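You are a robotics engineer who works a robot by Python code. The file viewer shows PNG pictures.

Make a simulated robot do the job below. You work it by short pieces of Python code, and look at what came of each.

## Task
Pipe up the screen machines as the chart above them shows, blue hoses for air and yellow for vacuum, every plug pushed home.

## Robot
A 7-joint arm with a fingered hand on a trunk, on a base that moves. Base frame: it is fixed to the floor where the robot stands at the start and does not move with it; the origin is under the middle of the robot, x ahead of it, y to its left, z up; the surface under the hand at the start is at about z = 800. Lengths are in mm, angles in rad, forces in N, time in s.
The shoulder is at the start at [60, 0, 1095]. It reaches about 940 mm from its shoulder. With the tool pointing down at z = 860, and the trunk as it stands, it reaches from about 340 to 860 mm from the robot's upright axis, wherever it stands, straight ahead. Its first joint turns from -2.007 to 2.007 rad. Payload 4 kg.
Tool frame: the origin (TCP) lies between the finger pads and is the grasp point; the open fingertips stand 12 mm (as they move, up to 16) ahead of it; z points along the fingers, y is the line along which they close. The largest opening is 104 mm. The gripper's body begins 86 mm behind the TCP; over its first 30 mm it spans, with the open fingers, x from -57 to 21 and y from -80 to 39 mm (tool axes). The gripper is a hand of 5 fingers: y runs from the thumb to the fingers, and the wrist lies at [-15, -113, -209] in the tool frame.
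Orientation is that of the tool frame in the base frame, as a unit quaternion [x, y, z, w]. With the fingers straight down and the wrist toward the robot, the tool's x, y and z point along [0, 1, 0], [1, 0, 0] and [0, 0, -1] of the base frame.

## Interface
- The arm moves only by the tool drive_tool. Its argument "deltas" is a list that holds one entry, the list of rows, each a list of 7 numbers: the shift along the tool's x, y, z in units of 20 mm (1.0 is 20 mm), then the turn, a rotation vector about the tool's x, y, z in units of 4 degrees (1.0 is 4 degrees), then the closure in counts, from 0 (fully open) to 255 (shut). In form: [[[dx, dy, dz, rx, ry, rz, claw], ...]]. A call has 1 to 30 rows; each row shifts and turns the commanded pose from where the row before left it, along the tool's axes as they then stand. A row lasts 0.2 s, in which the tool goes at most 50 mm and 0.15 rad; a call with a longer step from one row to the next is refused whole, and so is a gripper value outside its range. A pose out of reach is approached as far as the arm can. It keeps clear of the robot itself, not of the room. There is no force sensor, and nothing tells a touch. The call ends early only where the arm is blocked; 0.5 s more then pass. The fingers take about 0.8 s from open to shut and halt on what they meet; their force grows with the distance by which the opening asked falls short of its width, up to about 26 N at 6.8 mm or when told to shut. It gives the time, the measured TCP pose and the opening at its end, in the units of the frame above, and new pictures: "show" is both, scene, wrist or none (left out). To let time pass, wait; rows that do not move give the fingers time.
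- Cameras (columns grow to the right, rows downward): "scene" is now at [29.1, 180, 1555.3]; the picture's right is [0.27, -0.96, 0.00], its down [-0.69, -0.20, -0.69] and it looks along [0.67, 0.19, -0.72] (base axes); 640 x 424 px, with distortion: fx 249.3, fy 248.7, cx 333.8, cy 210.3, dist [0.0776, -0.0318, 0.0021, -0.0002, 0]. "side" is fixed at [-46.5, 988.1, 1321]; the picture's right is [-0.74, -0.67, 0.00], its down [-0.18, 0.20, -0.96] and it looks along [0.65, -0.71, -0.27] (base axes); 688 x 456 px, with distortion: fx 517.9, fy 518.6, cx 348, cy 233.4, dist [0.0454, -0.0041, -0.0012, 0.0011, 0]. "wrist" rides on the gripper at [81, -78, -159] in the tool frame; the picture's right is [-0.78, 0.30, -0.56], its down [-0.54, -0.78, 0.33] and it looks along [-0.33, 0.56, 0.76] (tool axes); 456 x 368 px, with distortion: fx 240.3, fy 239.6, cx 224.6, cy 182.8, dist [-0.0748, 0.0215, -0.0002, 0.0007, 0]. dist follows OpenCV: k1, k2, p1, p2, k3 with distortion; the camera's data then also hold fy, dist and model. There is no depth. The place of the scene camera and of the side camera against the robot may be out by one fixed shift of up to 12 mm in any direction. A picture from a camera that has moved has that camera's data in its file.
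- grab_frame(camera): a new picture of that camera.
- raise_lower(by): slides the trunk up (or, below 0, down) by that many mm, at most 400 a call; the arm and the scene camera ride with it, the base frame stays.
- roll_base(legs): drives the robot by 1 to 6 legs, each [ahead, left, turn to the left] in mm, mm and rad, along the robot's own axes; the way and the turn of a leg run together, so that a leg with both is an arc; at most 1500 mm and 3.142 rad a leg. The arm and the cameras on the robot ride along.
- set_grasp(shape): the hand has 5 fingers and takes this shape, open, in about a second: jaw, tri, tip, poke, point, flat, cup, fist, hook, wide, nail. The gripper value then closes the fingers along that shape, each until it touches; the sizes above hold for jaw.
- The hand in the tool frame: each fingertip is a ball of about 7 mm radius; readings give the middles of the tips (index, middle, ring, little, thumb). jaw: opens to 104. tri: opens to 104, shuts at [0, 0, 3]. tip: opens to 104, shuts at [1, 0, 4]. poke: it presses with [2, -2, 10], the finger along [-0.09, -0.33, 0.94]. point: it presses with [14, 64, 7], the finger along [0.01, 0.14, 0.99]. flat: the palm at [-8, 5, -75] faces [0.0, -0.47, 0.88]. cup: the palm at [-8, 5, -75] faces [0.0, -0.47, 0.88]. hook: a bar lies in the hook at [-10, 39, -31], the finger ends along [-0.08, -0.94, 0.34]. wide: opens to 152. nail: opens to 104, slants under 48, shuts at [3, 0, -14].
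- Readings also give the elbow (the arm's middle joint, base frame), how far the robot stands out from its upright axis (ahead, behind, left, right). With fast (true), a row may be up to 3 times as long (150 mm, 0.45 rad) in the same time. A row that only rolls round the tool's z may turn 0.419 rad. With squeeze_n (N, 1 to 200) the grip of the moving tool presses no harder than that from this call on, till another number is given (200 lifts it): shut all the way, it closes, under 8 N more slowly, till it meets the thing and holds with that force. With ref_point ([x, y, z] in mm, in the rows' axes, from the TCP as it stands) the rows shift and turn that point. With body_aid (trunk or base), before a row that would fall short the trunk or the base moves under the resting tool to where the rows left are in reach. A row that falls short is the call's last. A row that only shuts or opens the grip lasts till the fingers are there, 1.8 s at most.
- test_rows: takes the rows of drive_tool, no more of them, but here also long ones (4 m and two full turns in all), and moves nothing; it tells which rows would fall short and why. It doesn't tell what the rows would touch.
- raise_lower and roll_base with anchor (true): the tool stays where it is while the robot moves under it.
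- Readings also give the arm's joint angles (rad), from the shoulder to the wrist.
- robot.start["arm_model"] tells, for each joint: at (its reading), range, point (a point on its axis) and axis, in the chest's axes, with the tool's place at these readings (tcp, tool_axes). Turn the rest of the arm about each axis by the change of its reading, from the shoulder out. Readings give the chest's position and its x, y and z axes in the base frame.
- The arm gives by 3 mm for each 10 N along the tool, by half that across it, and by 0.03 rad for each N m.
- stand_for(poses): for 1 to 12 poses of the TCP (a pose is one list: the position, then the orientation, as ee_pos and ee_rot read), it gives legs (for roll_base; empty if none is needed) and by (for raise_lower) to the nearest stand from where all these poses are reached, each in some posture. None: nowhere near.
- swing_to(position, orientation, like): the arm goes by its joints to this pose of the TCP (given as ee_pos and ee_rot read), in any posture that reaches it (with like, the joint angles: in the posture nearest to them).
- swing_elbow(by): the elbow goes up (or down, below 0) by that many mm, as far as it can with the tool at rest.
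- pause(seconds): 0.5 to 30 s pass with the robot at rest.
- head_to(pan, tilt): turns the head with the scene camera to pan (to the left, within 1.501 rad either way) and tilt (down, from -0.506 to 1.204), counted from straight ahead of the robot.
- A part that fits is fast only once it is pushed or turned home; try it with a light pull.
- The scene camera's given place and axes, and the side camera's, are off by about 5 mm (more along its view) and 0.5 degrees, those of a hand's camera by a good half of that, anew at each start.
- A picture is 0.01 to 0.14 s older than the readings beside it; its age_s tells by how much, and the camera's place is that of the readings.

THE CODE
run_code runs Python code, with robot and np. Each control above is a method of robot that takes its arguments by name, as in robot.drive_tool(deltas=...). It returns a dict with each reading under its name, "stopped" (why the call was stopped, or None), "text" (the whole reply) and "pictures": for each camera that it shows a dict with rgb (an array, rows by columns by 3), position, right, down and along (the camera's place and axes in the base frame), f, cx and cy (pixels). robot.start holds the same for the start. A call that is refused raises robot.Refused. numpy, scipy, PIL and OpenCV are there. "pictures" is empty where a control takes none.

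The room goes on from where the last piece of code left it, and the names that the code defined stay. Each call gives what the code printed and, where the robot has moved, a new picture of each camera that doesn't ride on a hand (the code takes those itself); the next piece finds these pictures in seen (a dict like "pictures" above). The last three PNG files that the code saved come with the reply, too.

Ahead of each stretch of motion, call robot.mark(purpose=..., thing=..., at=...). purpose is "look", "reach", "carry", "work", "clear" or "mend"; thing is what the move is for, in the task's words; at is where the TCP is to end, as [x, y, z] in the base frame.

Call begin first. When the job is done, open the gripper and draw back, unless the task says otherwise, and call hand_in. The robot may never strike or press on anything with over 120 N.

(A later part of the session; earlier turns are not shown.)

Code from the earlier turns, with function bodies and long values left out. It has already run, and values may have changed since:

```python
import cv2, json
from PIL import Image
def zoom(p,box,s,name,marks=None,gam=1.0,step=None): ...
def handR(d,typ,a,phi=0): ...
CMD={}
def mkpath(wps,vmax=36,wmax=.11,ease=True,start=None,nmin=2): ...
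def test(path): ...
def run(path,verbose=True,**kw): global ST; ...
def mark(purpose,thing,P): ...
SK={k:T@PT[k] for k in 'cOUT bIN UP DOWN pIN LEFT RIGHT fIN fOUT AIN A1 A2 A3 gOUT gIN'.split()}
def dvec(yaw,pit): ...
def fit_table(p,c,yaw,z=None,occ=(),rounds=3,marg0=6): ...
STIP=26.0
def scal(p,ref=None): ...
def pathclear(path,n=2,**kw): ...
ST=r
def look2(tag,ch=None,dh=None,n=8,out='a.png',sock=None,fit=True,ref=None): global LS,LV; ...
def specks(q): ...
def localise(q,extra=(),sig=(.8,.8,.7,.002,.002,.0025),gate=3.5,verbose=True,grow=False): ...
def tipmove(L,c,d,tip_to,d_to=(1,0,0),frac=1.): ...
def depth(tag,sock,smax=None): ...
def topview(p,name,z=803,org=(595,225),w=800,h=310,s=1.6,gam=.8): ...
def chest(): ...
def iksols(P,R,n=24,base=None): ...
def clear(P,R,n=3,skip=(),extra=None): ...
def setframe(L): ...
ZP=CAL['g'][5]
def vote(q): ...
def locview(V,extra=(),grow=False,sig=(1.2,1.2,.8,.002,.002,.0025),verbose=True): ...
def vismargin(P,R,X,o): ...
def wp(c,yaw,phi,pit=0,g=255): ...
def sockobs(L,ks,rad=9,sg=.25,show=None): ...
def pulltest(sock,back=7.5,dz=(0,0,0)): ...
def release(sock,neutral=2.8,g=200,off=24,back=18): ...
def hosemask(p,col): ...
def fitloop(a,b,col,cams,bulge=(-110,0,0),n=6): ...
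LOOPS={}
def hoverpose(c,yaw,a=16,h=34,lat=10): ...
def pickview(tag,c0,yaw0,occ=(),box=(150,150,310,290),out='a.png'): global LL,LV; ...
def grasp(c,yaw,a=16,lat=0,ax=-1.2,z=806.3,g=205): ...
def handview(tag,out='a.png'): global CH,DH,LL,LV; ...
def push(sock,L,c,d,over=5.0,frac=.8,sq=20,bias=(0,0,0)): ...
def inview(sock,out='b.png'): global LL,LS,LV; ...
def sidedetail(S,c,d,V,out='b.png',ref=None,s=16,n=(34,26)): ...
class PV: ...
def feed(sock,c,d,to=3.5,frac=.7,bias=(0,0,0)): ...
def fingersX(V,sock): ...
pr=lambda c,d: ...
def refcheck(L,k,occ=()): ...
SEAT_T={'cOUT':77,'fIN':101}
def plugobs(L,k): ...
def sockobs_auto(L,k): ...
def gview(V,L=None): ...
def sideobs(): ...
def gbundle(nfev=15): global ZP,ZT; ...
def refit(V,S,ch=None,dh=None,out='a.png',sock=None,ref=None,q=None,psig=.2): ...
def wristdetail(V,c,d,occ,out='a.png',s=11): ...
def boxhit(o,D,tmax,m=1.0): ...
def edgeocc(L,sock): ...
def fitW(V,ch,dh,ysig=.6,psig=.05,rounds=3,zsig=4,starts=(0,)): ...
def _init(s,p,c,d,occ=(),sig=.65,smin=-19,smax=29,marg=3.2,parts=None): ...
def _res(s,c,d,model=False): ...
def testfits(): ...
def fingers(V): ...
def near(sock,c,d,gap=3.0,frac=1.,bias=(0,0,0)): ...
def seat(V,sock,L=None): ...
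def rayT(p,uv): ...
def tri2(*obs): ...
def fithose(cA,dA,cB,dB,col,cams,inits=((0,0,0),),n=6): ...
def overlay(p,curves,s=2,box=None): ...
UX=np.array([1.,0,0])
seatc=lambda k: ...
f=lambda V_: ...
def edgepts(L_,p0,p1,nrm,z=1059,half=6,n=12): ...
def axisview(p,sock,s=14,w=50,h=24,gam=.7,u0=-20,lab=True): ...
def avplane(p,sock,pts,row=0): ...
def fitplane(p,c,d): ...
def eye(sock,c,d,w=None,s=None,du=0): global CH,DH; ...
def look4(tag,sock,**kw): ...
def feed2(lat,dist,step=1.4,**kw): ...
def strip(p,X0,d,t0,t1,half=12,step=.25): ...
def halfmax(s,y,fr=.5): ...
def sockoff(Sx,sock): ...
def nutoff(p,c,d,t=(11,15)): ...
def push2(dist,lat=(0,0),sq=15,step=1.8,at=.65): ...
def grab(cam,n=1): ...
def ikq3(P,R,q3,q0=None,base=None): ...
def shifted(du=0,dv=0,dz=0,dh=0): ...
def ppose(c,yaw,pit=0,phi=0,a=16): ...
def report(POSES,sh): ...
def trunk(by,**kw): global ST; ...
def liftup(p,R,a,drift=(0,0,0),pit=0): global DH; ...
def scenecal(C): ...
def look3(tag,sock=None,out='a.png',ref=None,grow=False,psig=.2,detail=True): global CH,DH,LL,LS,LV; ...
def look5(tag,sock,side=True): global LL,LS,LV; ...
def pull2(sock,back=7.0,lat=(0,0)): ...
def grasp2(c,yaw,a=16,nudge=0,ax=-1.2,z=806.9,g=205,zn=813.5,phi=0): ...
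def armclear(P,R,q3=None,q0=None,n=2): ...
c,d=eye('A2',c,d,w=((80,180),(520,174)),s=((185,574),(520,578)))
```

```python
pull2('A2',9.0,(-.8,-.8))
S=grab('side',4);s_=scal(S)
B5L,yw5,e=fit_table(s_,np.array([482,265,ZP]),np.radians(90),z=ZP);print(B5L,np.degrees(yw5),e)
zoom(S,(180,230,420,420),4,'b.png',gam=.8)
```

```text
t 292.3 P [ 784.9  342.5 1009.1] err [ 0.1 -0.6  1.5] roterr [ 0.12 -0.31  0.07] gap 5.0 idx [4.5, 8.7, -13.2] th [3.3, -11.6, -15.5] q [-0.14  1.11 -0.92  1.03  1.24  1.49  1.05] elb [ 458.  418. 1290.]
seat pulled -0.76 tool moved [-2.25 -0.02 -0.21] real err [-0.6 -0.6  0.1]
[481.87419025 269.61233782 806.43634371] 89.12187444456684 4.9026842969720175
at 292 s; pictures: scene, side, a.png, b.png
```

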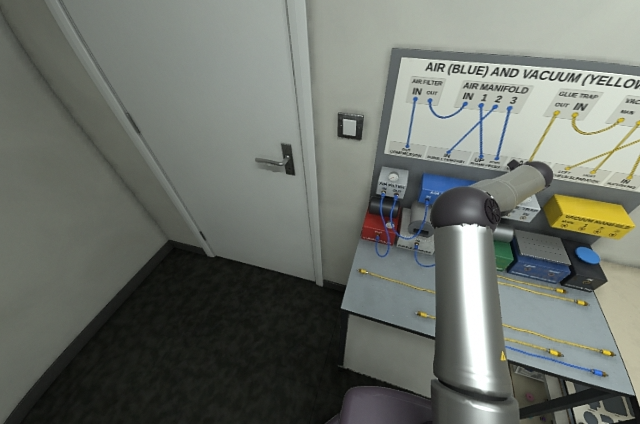

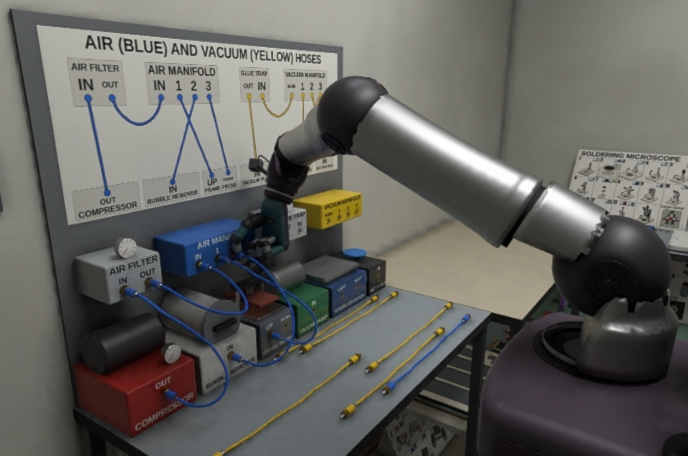

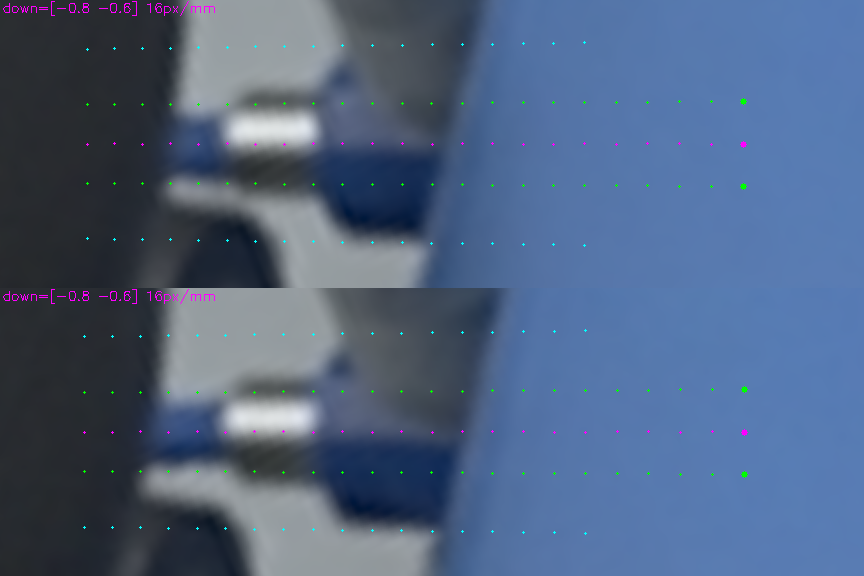

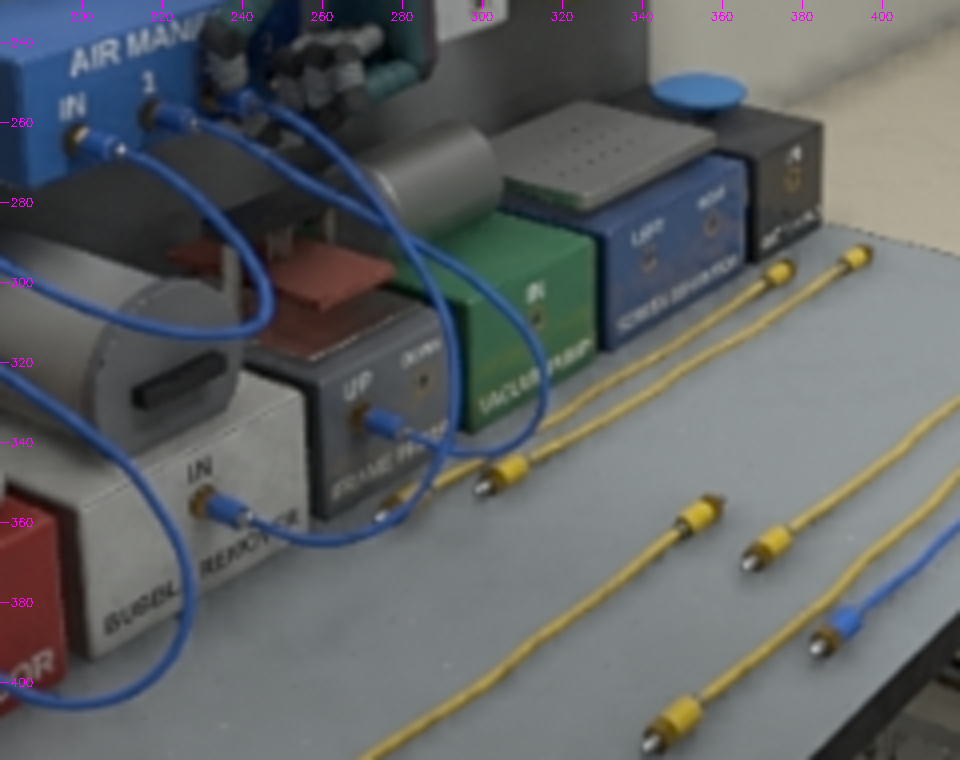

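```python
SEAT_T['A2']=ST['time']
LOOPS['b-A2']=(fithose(seatc('bIN'),UX,seatc('A2'),UX,'B',[s_],inits=((0,0,0),)),2.5);print(np.round(LOOPS['b-A2'][0][::6]))
LOOPS['U-A1b']=(np.array([[708,303,850],[675,300,850],[649,294,858],[637,287,877],[632,285,902],[636,300,929],[645,325,960]],float),2.5)
B5L=np.array([482,267,ZP])
mark('clear','let go of the plug in air manifold 2',CMD['P']+[-20,-25,15])
W=release('A2',neutral=1.5)
H=hoverpose(B5L,89,h=30,lat=6);H=(H[0],H[1],220)
Rm=handR(dvec(np.radians(25),0),'A',16,36)
W[1]=(W[1][0]+[0,0,8],W[1][1],200)
path=mkpath(W+[((640,262,1020),Rm,200),((500,262,890),H[1],220),H],vmax=38,wmax=.12)
path=[(p,r,200 if i<len(path)-7 else 220) for i,(p,r,g) in enumerate(path)]
print(len(path),pathclear(path,4,extra=LOOPS));t=test(path);print(t)
if t.startswith('every') and pathclear(path,1,extra=LOOPS)[0][0]>1:
    mark('reach','left plug of the last blue hose, for frame press DOWN',H[0]-[0,0,30])
    run(path);c,yaw=pickview('hoverB5L',B5L,89)
```

```text
[[ 708.  407.  850.]
 [ 675.  402.  851.]
 [ 648.  390.  860.]
 [ 632.  375.  877.]
 [ 629.  360.  901.]
 [ 637.  349.  927.]
 [ 655.  342.  953.]
 [ 680.  339.  977.]
 [ 708.  336.  997.]
 [ 740.  334. 1011.]]
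21 [(4.1, 'thIP', 'AM', 0), (19.5, 'iTip', 'b-A2', 1), (29.0, 'iTip', 'table', 20), (33.3, 'iTip', 'b-A2', 2)]
every row is in reach
fingertips at the last pose, as now bent (base frame): [[457.0, 327.0, 837.0], [436.0, 306.0, 866.0], [436.0, 286.0, 871.0], [436.0, 273.0, 873.0], [419.0, 322.0, 838.0]]
t 298.6 P [475.2 270.  822.4] err [-1.6  1.1 -0.4] roterr [ 0.11 -0.11  0.26] gap 14.9 idx [2.1, 14.0, -14.0] th [2.7, -15.7, -15.0] q [ 0.08  1.   -0.63  2.26  2.12  1.13 -2.32] elb [ 443.  353. 1322.]
loc hoverB5L specks 30 matched 27 shift [-1.09 -0.93  0.92] [ 0.07 -0.05  0.02] rms px 0.14
   offset [0.36 0.79 0.83]
plug [482.  266.4 806.4] yaw 89.9 rms 4.0
at 299 s; pictures: scene, side, a.png
```

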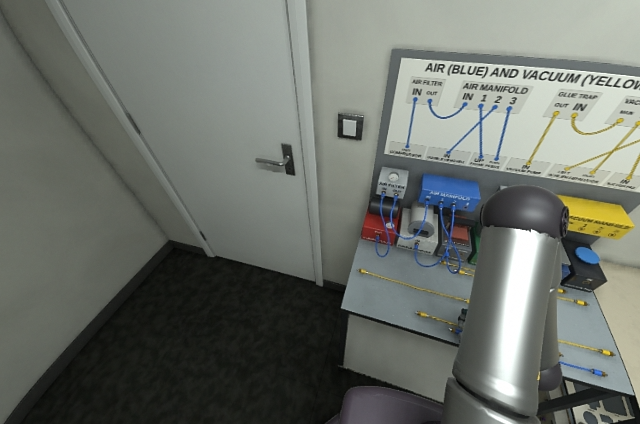

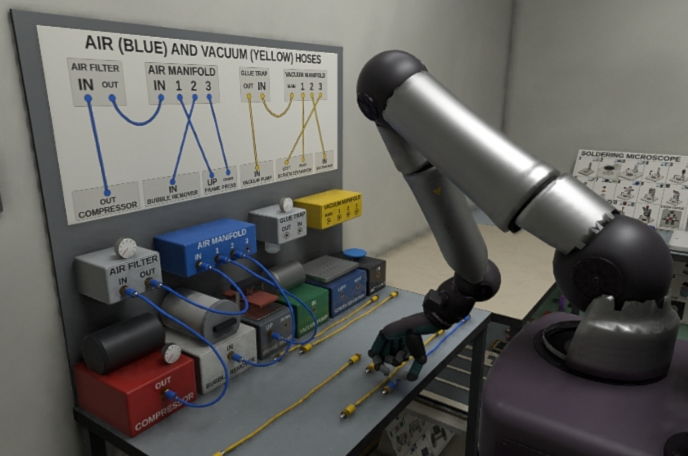

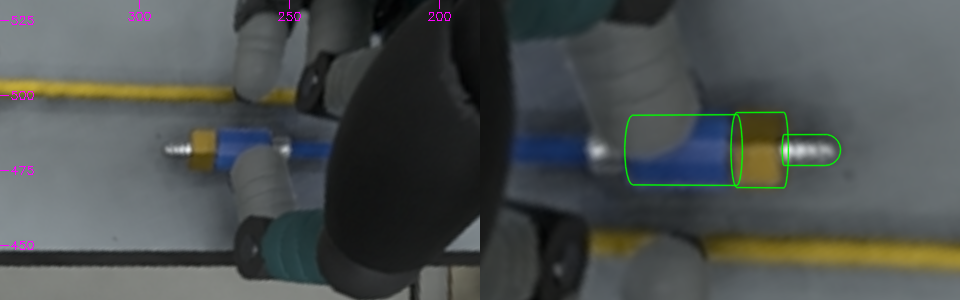

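```python
p,R=grasp2(c,yaw,nudge=4,z=807.2,g=220,ax=-1.6)
mark('carry','blue hose plug to air manifold 3',SK['A3']-[30,-12,8])
liftup(p,R,16,drift=(0,-2,0));c,d=handview('holdB5L')
```

```text
[(110.4, 'iPIP', 'U-A1b', 2), (110.7, 'iPIP', 'U-A1b', 1)]
t 301.8 P [478.5 264.2 793.7] err [-0.2 -2.4  1.2] roterr [ 0.14  0.16 -0.19] gap 7.9 idx [2.9, 10.0, -14.1] th [2.6, -11.2, -16.3] q [ 0.12  1.1  -0.59  2.21  2.16  1.15 -2.36] elb [ 456.  340. 1297.]
t 303.1 P [477.6 263.3 821.9] err [-1.2 -1.3  0.4] roterr [ 0.05  0.09 -0.28] gap 6.2 idx [3.1, 10.2, -13.0] th [1.7, -11.8, -14.8] q [ 0.1   1.   -0.63  2.25  2.09  1.12 -2.31] elb [ 440.  349. 1321.]
inhand [ 3.4 -0.8 -9. ] [ 0.961 -0.009  0.276] [10.3] mid [  2.4  -0.8 -13.9] apart 22.1
at 303 s; pictures: scene, side, a.png
```

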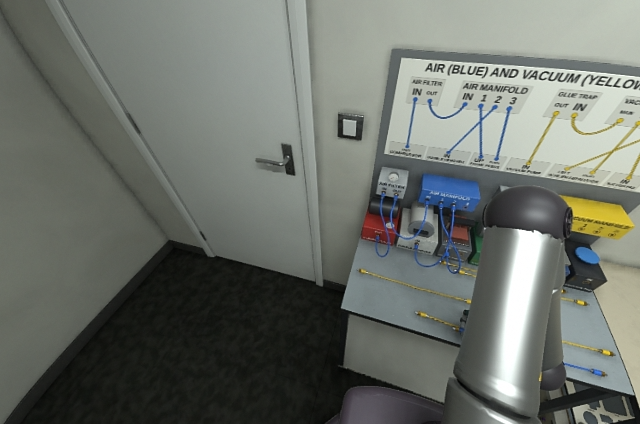

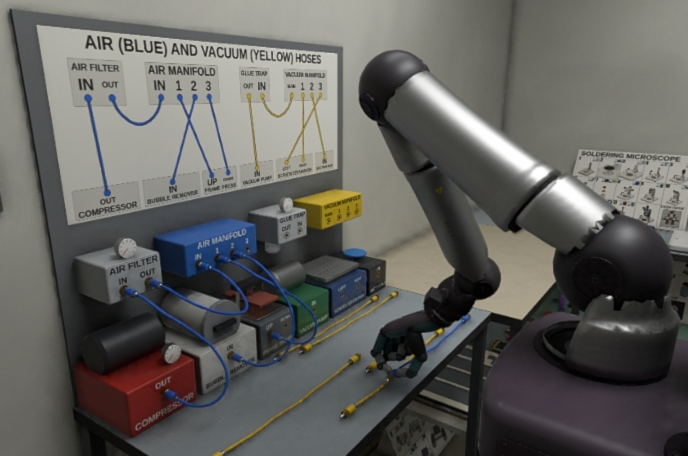

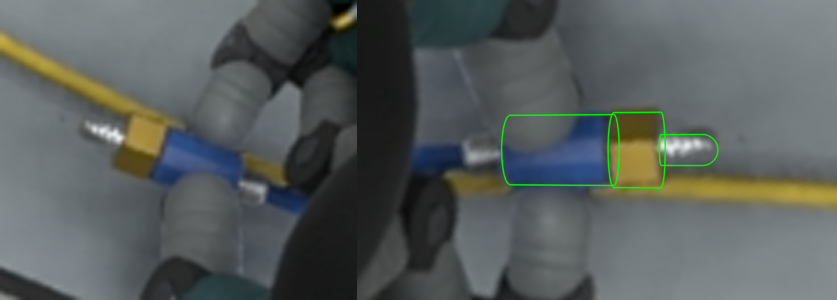

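```python
sk=SK['A3']
W=[wp((482,225,950),89,18,6),wp((505,190,1105),84,42,12),wp((600,190,1125),72,52,10),wp((685,232,1065),48,58,4),wp((738,282,1020),10,62),wp(sk-[STIP+14,0,0],0,62)]
path=mkpath(W,vmax=30,wmax=.11);print(len(path),pathclear(path,4,extra=LOOPS));t=test(path);print(t)
q_=ST['joint angles']
for P_,R_,g_ in path[::4]:
    q_,e,el=ikq3(P_,R_,-.7,q_);print(np.round(P_),np.round(q_,2),np.round(el))
```

```text
27 [(28.9, 'thTip', 'b-A2', 26), (31.9, 'thTip', 'b-A2', 25), (36.7, 'iTip', 'table', 0), (38.5, 'thTip', 'b-A2', 24)]
every row is in reach
fingertips at the last pose, as now bent (base frame): [[715.0, 379.0, 1010.0], [696.0, 347.0, 1040.0], [678.0, 345.0, 1043.0], [665.0, 342.0, 1044.0], [712.0, 387.0, 1030.0]]
[479. 261. 831.] [ 0.04  1.   -0.7   2.24  2.04  1.14 -2.23] [ 444.  362. 1324.]
[480. 227. 934.] [ 0.13  0.63 -0.7   2.04  1.19  0.96 -1.45] [ 354.  346. 1418.]
[ 487.  199. 1050.] [ 0.17  0.53 -0.7   1.71  0.7   1.32 -0.87] [ 323.  343. 1437.]
[ 559.  192. 1115.] [ 0.2   0.74 -0.7   1.21  0.68  1.73 -0.44] [ 381.  325. 1393.]
[ 657.  221. 1079.] [ 0.19  0.97 -0.7   0.93  0.85  1.76  0.06] [ 433.  318. 1333.]
[ 706.  262. 1035.] [ 0.11  1.   -0.7   1.04  0.96  1.58  0.48] [ 442.  342. 1325.]
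[ 744.  295. 1013.] [-0.    0.96 -0.7   1.2   1.06  1.36  0.86] [ 436.  374. 1336.]
at 303 s; pictures: scene, side
```

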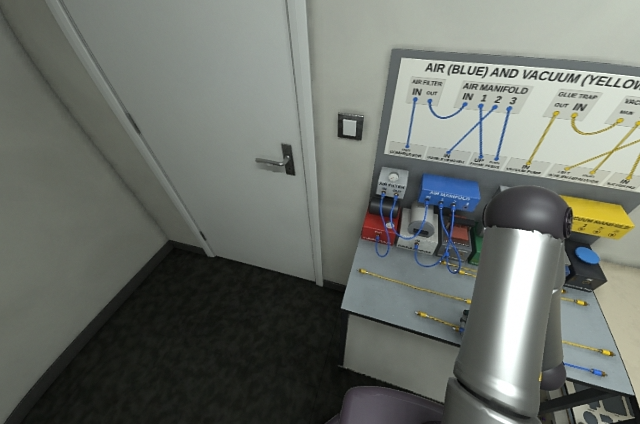

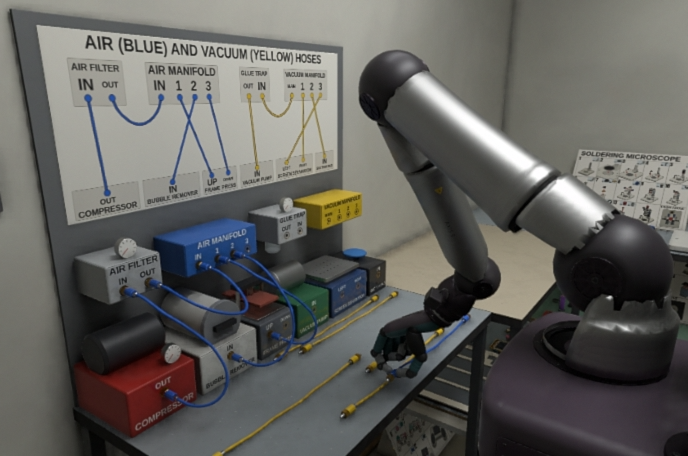

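```python
path=mkpath(W,vmax=26.5,wmax=.10);print(len(path))
run(path,squeeze_n=12);c,d=look4('A3_14','A3')
```

```text
30
t 309.5 P [ 757.3  301.2 1011.4] err [-1.2 -1.6  1.4] roterr [-0.01  0.08  0.01] gap 5.4 idx [4.5, 9.6, -12.9] th [2.9, -11.4, -14.4] q [-0.12  1.03 -0.92  1.22  1.25  1.41  0.91] elb [ 446.  414. 1316.]
loc A3_14 specks 13 matched 11 shift [ 0.03 -0.02  0.01] [ 0.   -0.   -0.01] rms px 0.14
   offset [ 0.18 -0.59 -0.08]
wrist inhand [  5.1  -0.9 -10.8] [ 0.955 -0.104  0.278] tip [-14.3  -2.4   4.1] yaw,pit [2.6 4.6]
both inhand [  4.9  -0.5 -10.1] [ 0.961 -0.114  0.252] tip [-14.3  -2.5   4. ] yaw,pit [1.5 5.8]
sd [0.07 0.13 0.15 0.01 0.01] [4.5, 3.3] tips apart 21.1 mid [  3.7  -0.9 -13.6]
real err [-1.4 -1.7  1. ]
at 313 s; pictures: scene, side, c.png, a.png
```

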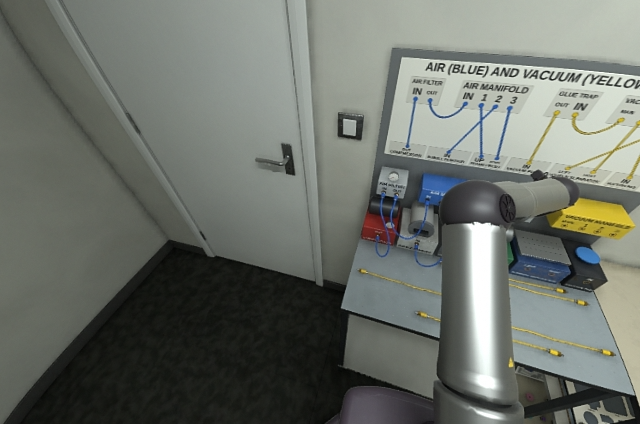

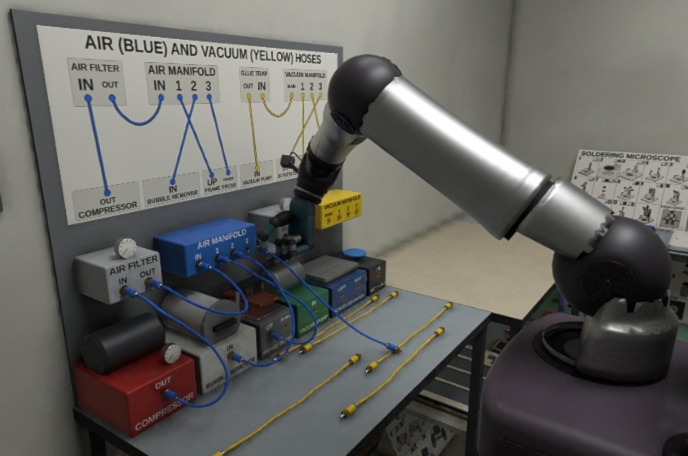

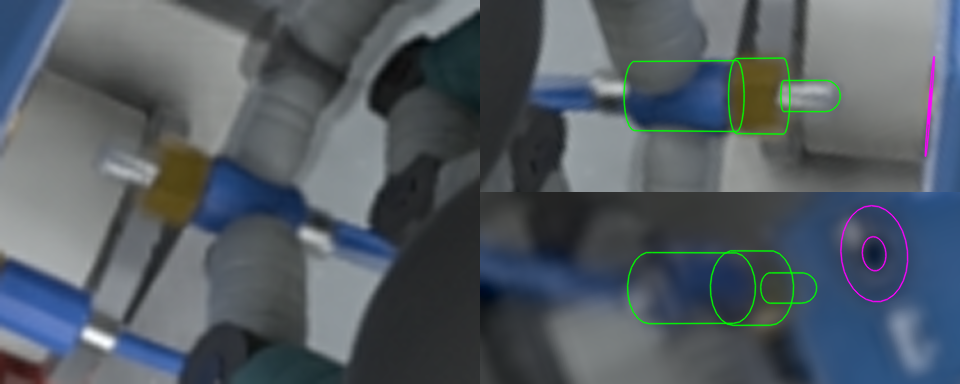

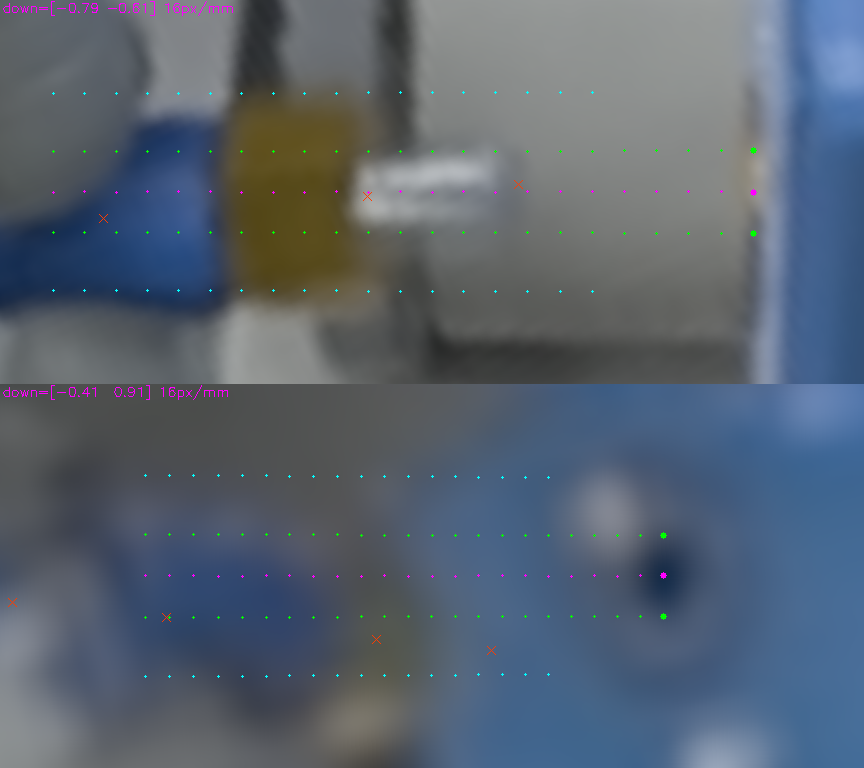

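```python
fr=[robot.grab_frame(camera='wrist')['pictures']['wrist']['rgb'] for i in range(3)]
f=lambda a:cv2.resize((255*(a[165:265,170:290]/255.)**.7).astype(np.uint8),None,fx=3.2,fy=3.2,interpolation=cv2.INTER_CUBIC)
Image.fromarray(np.hstack([f(a) for a in fr])).save('b.png')
c,d=look4('A3_14b','A3')
```

```text
loc A3_14b specks 13 matched 11 shift [0.07 0.02 0.06] [-0.01 -0.   -0.01] rms px 0.15
   offset [ 0.38 -0.46  0.04]
wrist inhand [  5.4  -0.7 -11.4] [ 0.964 -0.092  0.251] tip [-14.   -3.8   4.5] yaw,pit [0.9 4.7]
both inhand [  4.9  -0.1 -10.4] [ 0.966 -0.096  0.241] tip [-14.2  -3.2   3.7] yaw,pit [0.5 5.2]
sd [0.08 0.13 0.15 0.01 0.01] [4.9, 3.1] tips apart 21.1 mid [  3.7  -0.9 -13.6]
real err [-1.2 -1.5  1.2]
at 313 s; pictures: b.png, c.png, a.png
```

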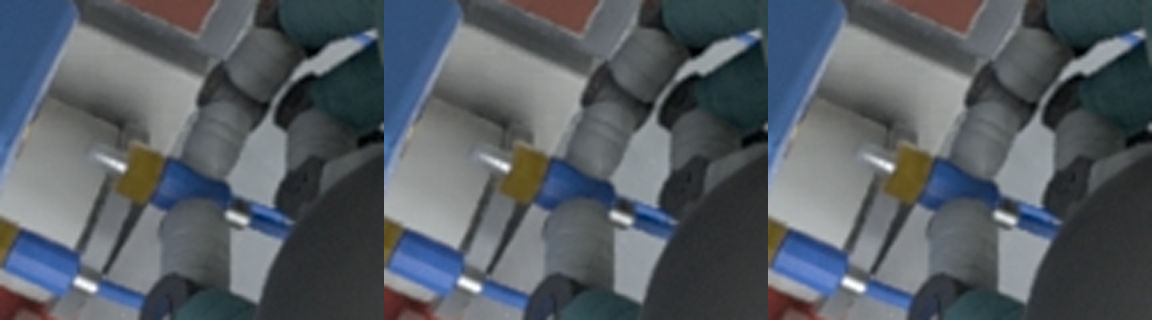

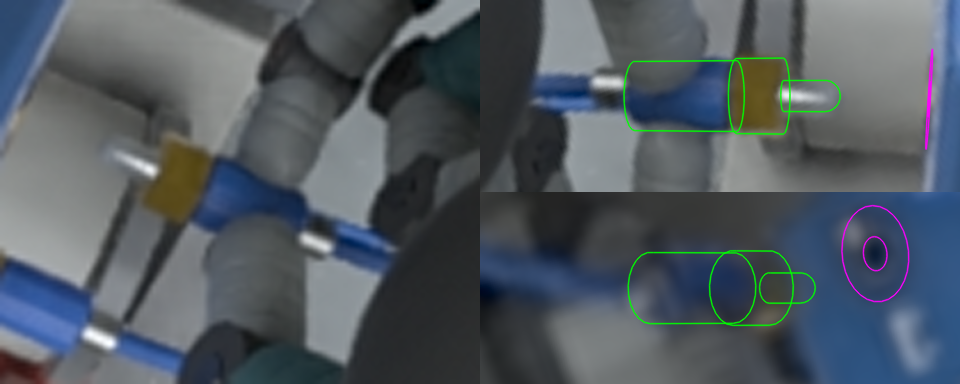

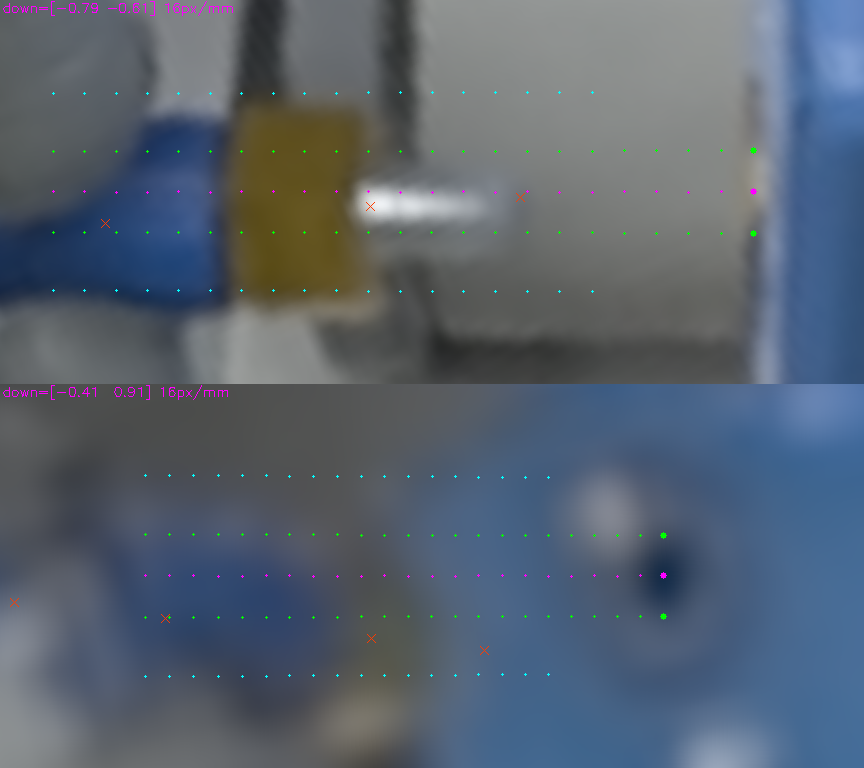

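```python
c,d=eye('A3',c,d,w=((0,208),(480,207)))
mark('work','push the blue plug home in air manifold 3',SK['A3']-[16,-10,6])
near('A3',c,d,gap=3.5,frac=.8,bias=(0,0,0.5));c,d=look4('A3_3','A3')
```

```text
eye tip [-14.1  -3.8   3.4] yaw,pit [-2.6  3.6] inhand [ 4.8 -0.9 -9.8] [ 0.977 -0.047  0.209]
[(20.6, 'thIP', 'AM', 3), (22.5, 'thIP', 'AM', 2)]
t 314.0 P [ 768.8  304.8 1010.2] err [ 0.3 -0.8  1.7] roterr [ 0.   -0.12 -0.03] gap 5.1 idx [5.2, 8.3, -13.2] th [2.9, -11.4, -14.4] q [-0.09  1.07 -0.9   1.1   1.22  1.47  0.97] elb [ 454.  401. 1300.]
loc A3_3 specks 12 matched 10 shift [-0.21  0.01 -0.09] [ 0.02 -0.    0.04] rms px 0.13
   offset [-1.28 -0.52 -0.08]
wrist inhand [  6.2  -1.3 -12.7] [ 0.97  -0.128  0.206] tip [-2.2 -1.3  3.7] yaw,pit [1.7 5.2]
both inhand [  4.9  -0.2 -10.6] [ 0.958 -0.1    0.27 ] tip [-3.1  1.4  0.3] yaw,pit [4.2 2. ]
sd [0.1  0.15 0.16 0.01 0.01] [5.0, 2.2] tips apart 19.9 mid [  4.   -1.5 -13.8]
real err [-0.5 -1.3  0.6]
at 314 s; pictures: scene, side, c.png, a.png
```

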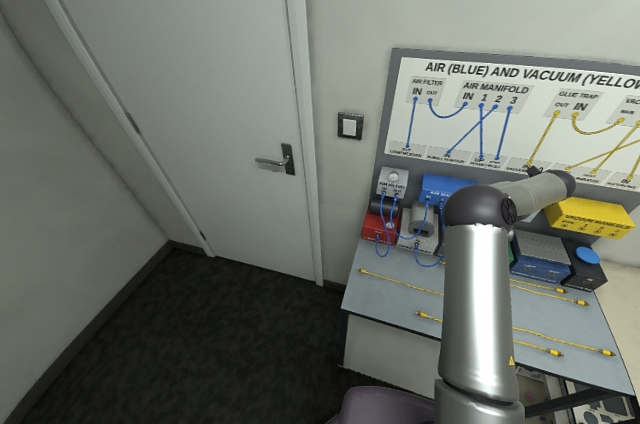

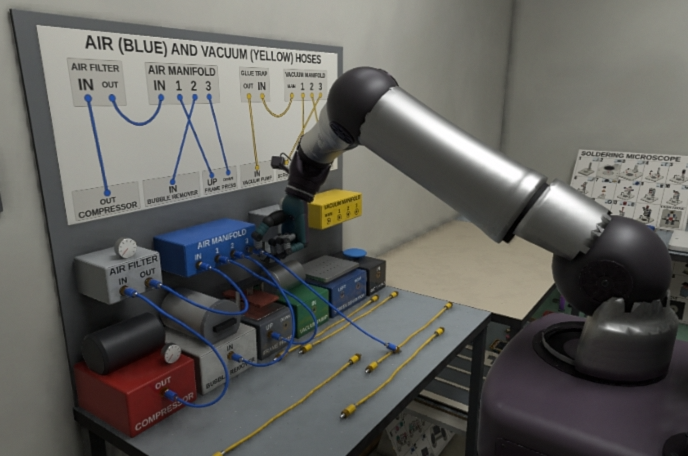

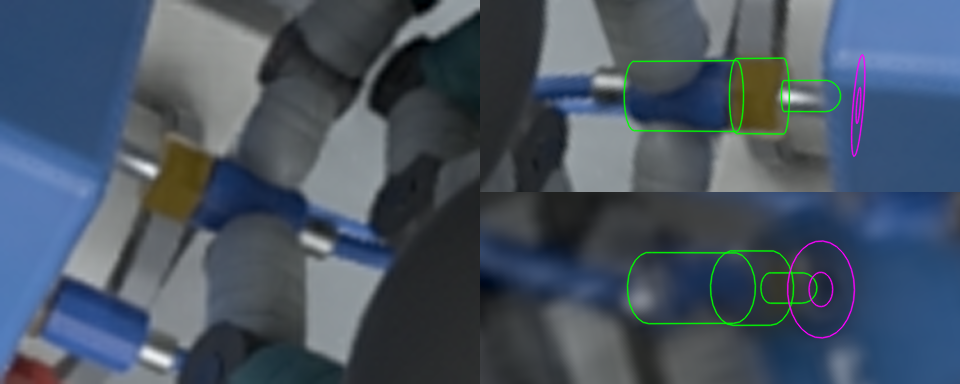

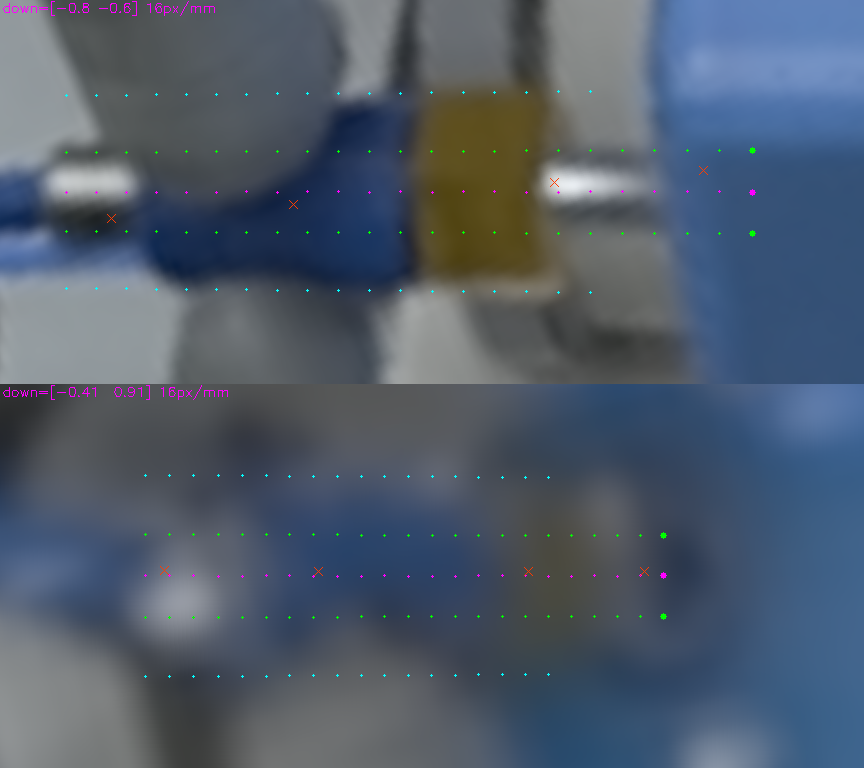

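```python
c,d=eye('A3',c,d,w=((90,195),(620,188)))
feed2((0,.1),7.2,step=1.5);look5('A3_f','A3')
```

```text
eye tip [-3.   0.4 -0.1] yaw,pit [0.6 0.4] inhand [  4.7  -0.8 -10.2] [ 0.972 -0.047  0.23 ]
t 315.5 P [ 773.8  302.8 1010.8] err [-1.9 -2.7  2.2] roterr [ 0.27 -0.06  0.04] gap 5.0 idx [5.4, 10.1, -13.1] th [2.9, -11.4, -14.4] q [-0.08  1.08 -0.9   1.07  1.22  1.48  0.99] elb [ 457.  399. 1298.]
loc A3_f specks 11 matched 9 shift [ 0.15 -0.05  0.03] [-0.01  0.   -0.04] rms px 0.15
   offset [0.87 0.64 0.  ]
real err [-1.9 -1.7  1.8] tip by in-hand [ 2.8 -0.   1.1]
seat -6.48 inhand [ 4.7  0.3 -9.9]
at 316 s; pictures: scene, side, a.png
```

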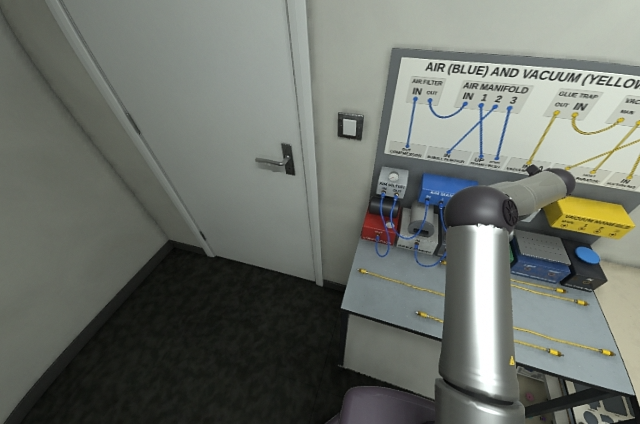

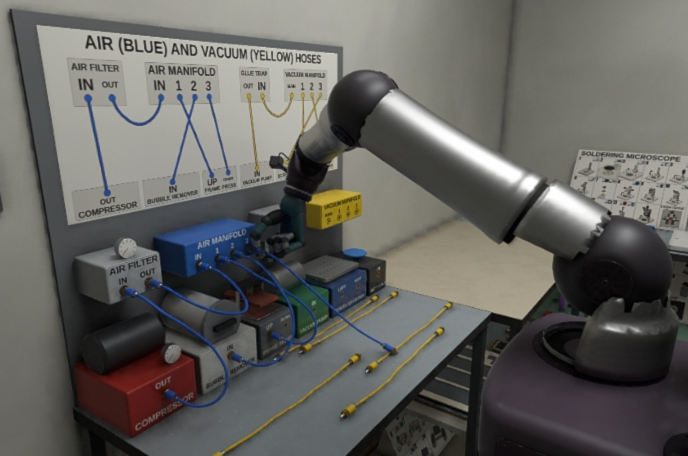

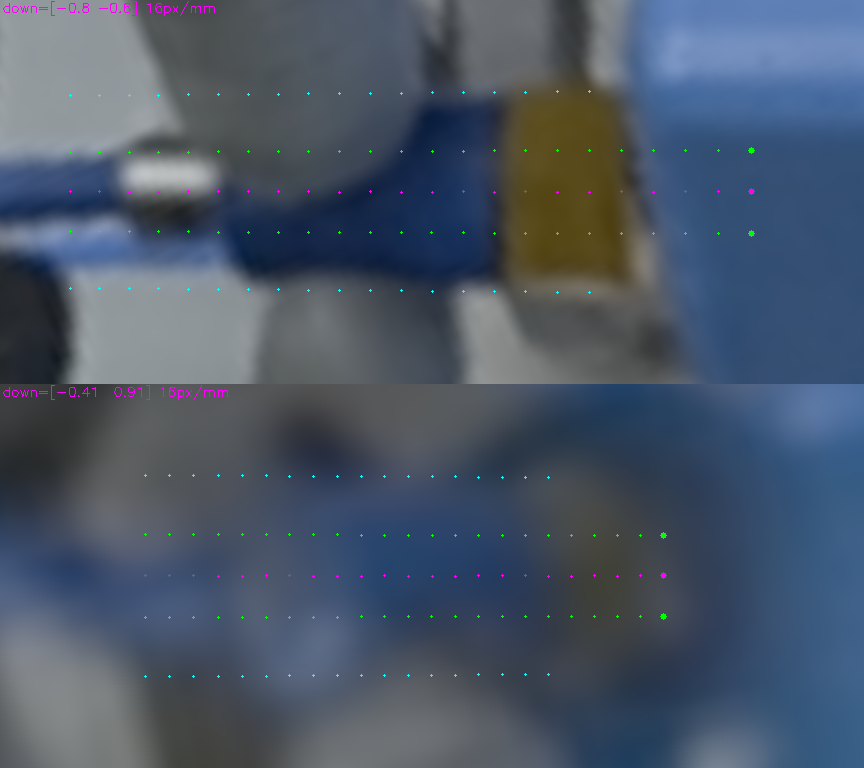

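```python
push2(12.3,(1.0,.8),sq=14);look5('A3_p','A3')
```

```text
t 317.5 P [ 784.2  304.3 1011.7] err [-3.8 -2.2  2.3] roterr [ 0.2   0.03 -0.32] gap 5.4 idx [3.5, 9.8, -13.2] th [2.9, -11.4, -14.4] q [-0.06  1.1  -0.89  1.01  1.22  1.48  1.03] elb [ 460.  394. 1291.]
loc A3_p specks 12 matched 9 shift [-0.37 -0.06 -0.25] [ 0.03 -0.    0.05] rms px 0.15
   offset [-0.48 -1.2  -0.25]
real err [-3.4 -2.5  2.2] tip by in-hand [13.7  0.1  2.3]
seat -2.56 inhand [ -2.3   0.6 -10. ]
at 318 s; pictures: scene, side, a.png
```

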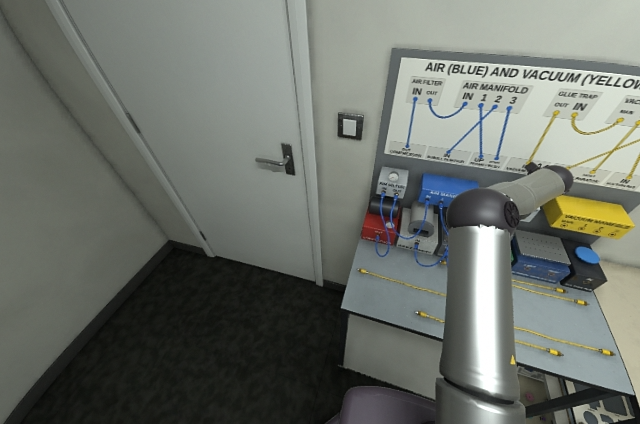

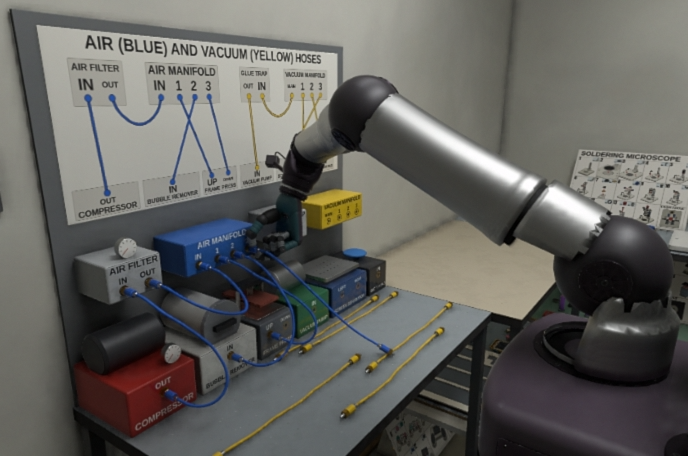

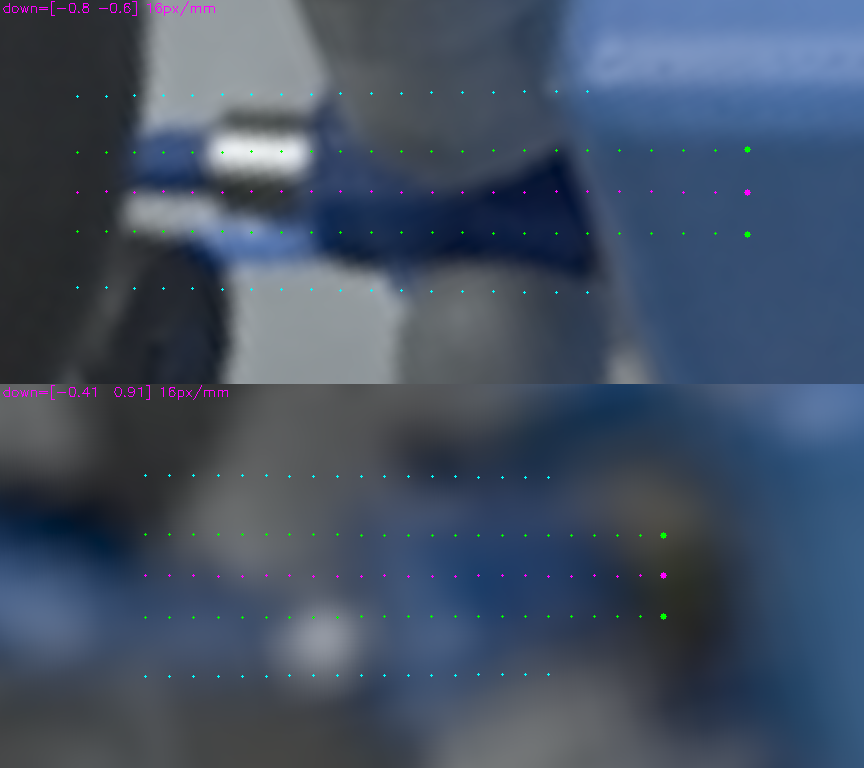

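```python
push2(3.0,(-.4,-1.9),sq=14,step=1.0,at=.6);look5('A3_p2','A3')
```

```text
t 318.7 P [ 786.3  303.1 1010. ] err [-4.7 -3.1  2.5] roterr [ 0.19  0.01 -0.07] gap 5.5 idx [3.5, 9.8, -13.2] th [2.0, -11.5, -14.9] q [-0.05  1.11 -0.88  1.    1.23  1.48  1.03] elb [ 462.  389. 1290.]
loc A3_p2 specks 11 matched 9 shift [-0.28 -0.09 -0.27] [ 0.03 -0.01  0.02] rms px 0.19
   offset [ 0.38 -1.52 -0.34]
real err [-5.7 -1.9  2.2] tip by in-hand [14.4  0.3  0.5]
seat -1.57 inhand [ -1.7  -0.2 -11.6]
at 319 s; pictures: scene, side, a.png
```

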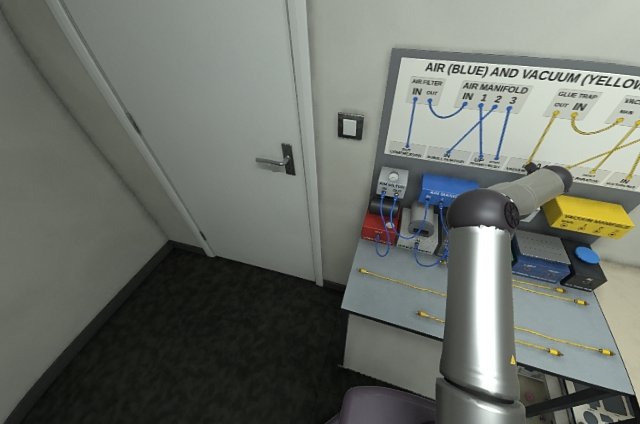

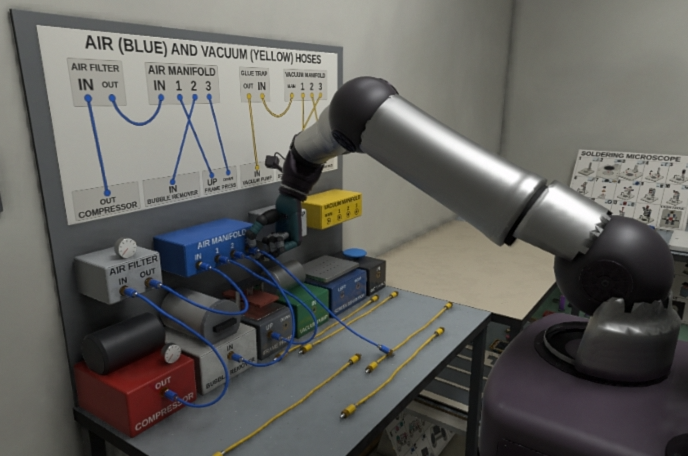

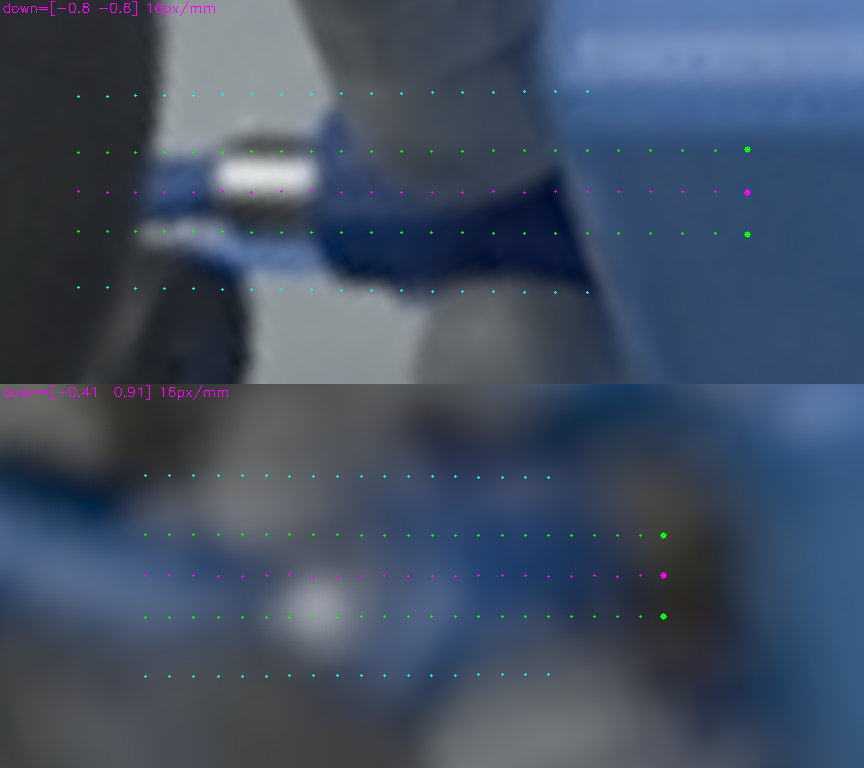

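```python
push2(2.2,(0,0),sq=14,step=1.1);look5('A3_p3','A3')
```

```text
t 319.4 P [ 787.8  304.3 1010.6] err [-5.4 -1.9  3.1] roterr [ 0.19  0.01 -0.07] gap 5.5 idx [3.5, 9.8, -13.2] th [1.2, -11.0, -16.1] q [-0.05  1.12 -0.88  0.99  1.23  1.48  1.03] elb [ 462.  390. 1288.]
loc A3_p3 specks 11 matched 9 shift [-0.63 -0.28 -0.85] [ 0.04 -0.03 -0.01] rms px 0.24
   offset [ 0.48 -0.66 -0.95]
real err [-5.7 -2.   2.9] tip by in-hand [16.6  0.3  1.1]
seat -0.3 inhand [ -2.7   0.5 -11.5]
at 319 s; pictures: scene, side, a.png
```

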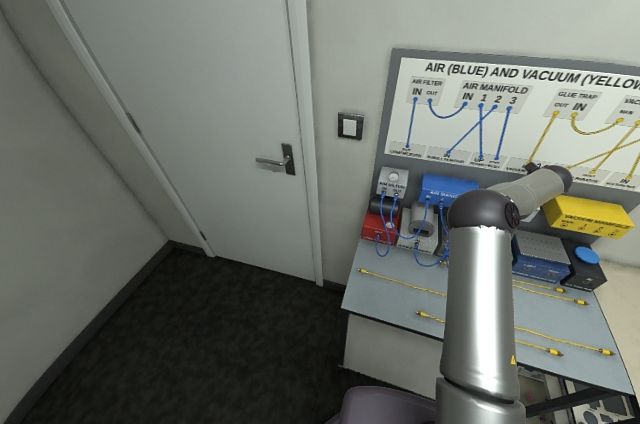

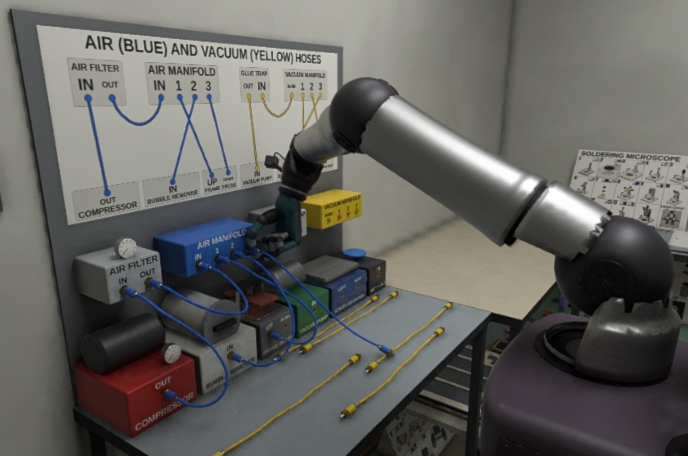

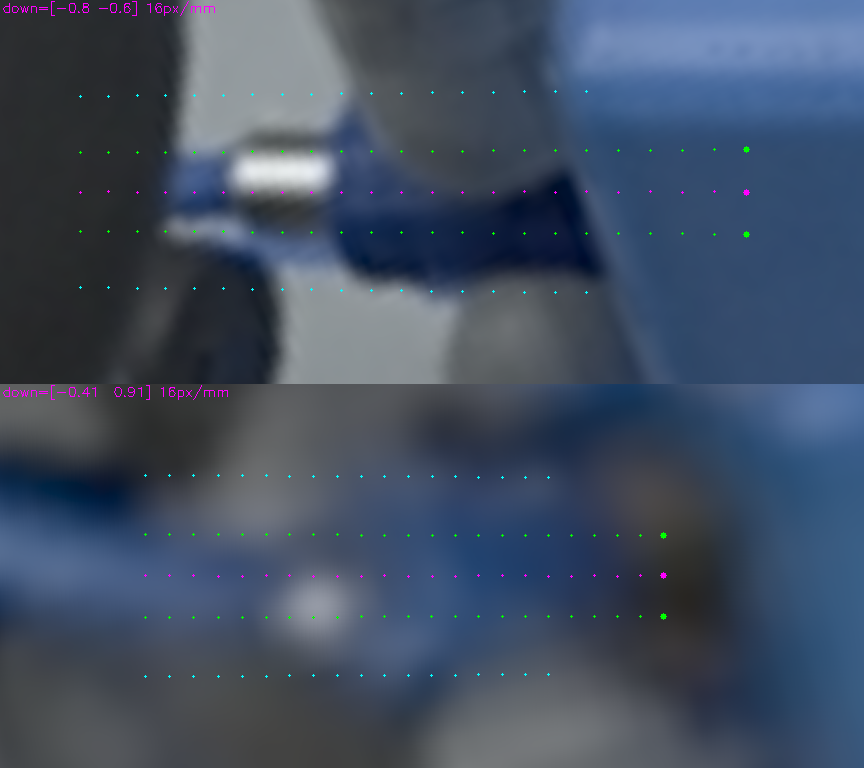

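```python
pull2('A3',8.3,(0,-.3))
S=grab('side',4);s_=scal(S)
zoom(S,(350,325,420,380),12,'b.png',gam=.8)
```

```text
t 321.1 P [ 784.   306.1 1010.7] err [-0.9 -0.1  3.5] roterr [ 0.12 -0.03  0.03] gap 4.9 idx [3.1, 8.7, -13.6] th [3.2, -11.2, -15.4] q [-0.06  1.1  -0.88  1.02  1.22  1.48  1.02] elb [ 460.  394. 1296.]
seat pulled -2.3 tool moved [-3.98  0.96 -0.96] real err [-1.4 -1.   2.3]
at 322 s; pictures: scene, side, a.png, b.png
```

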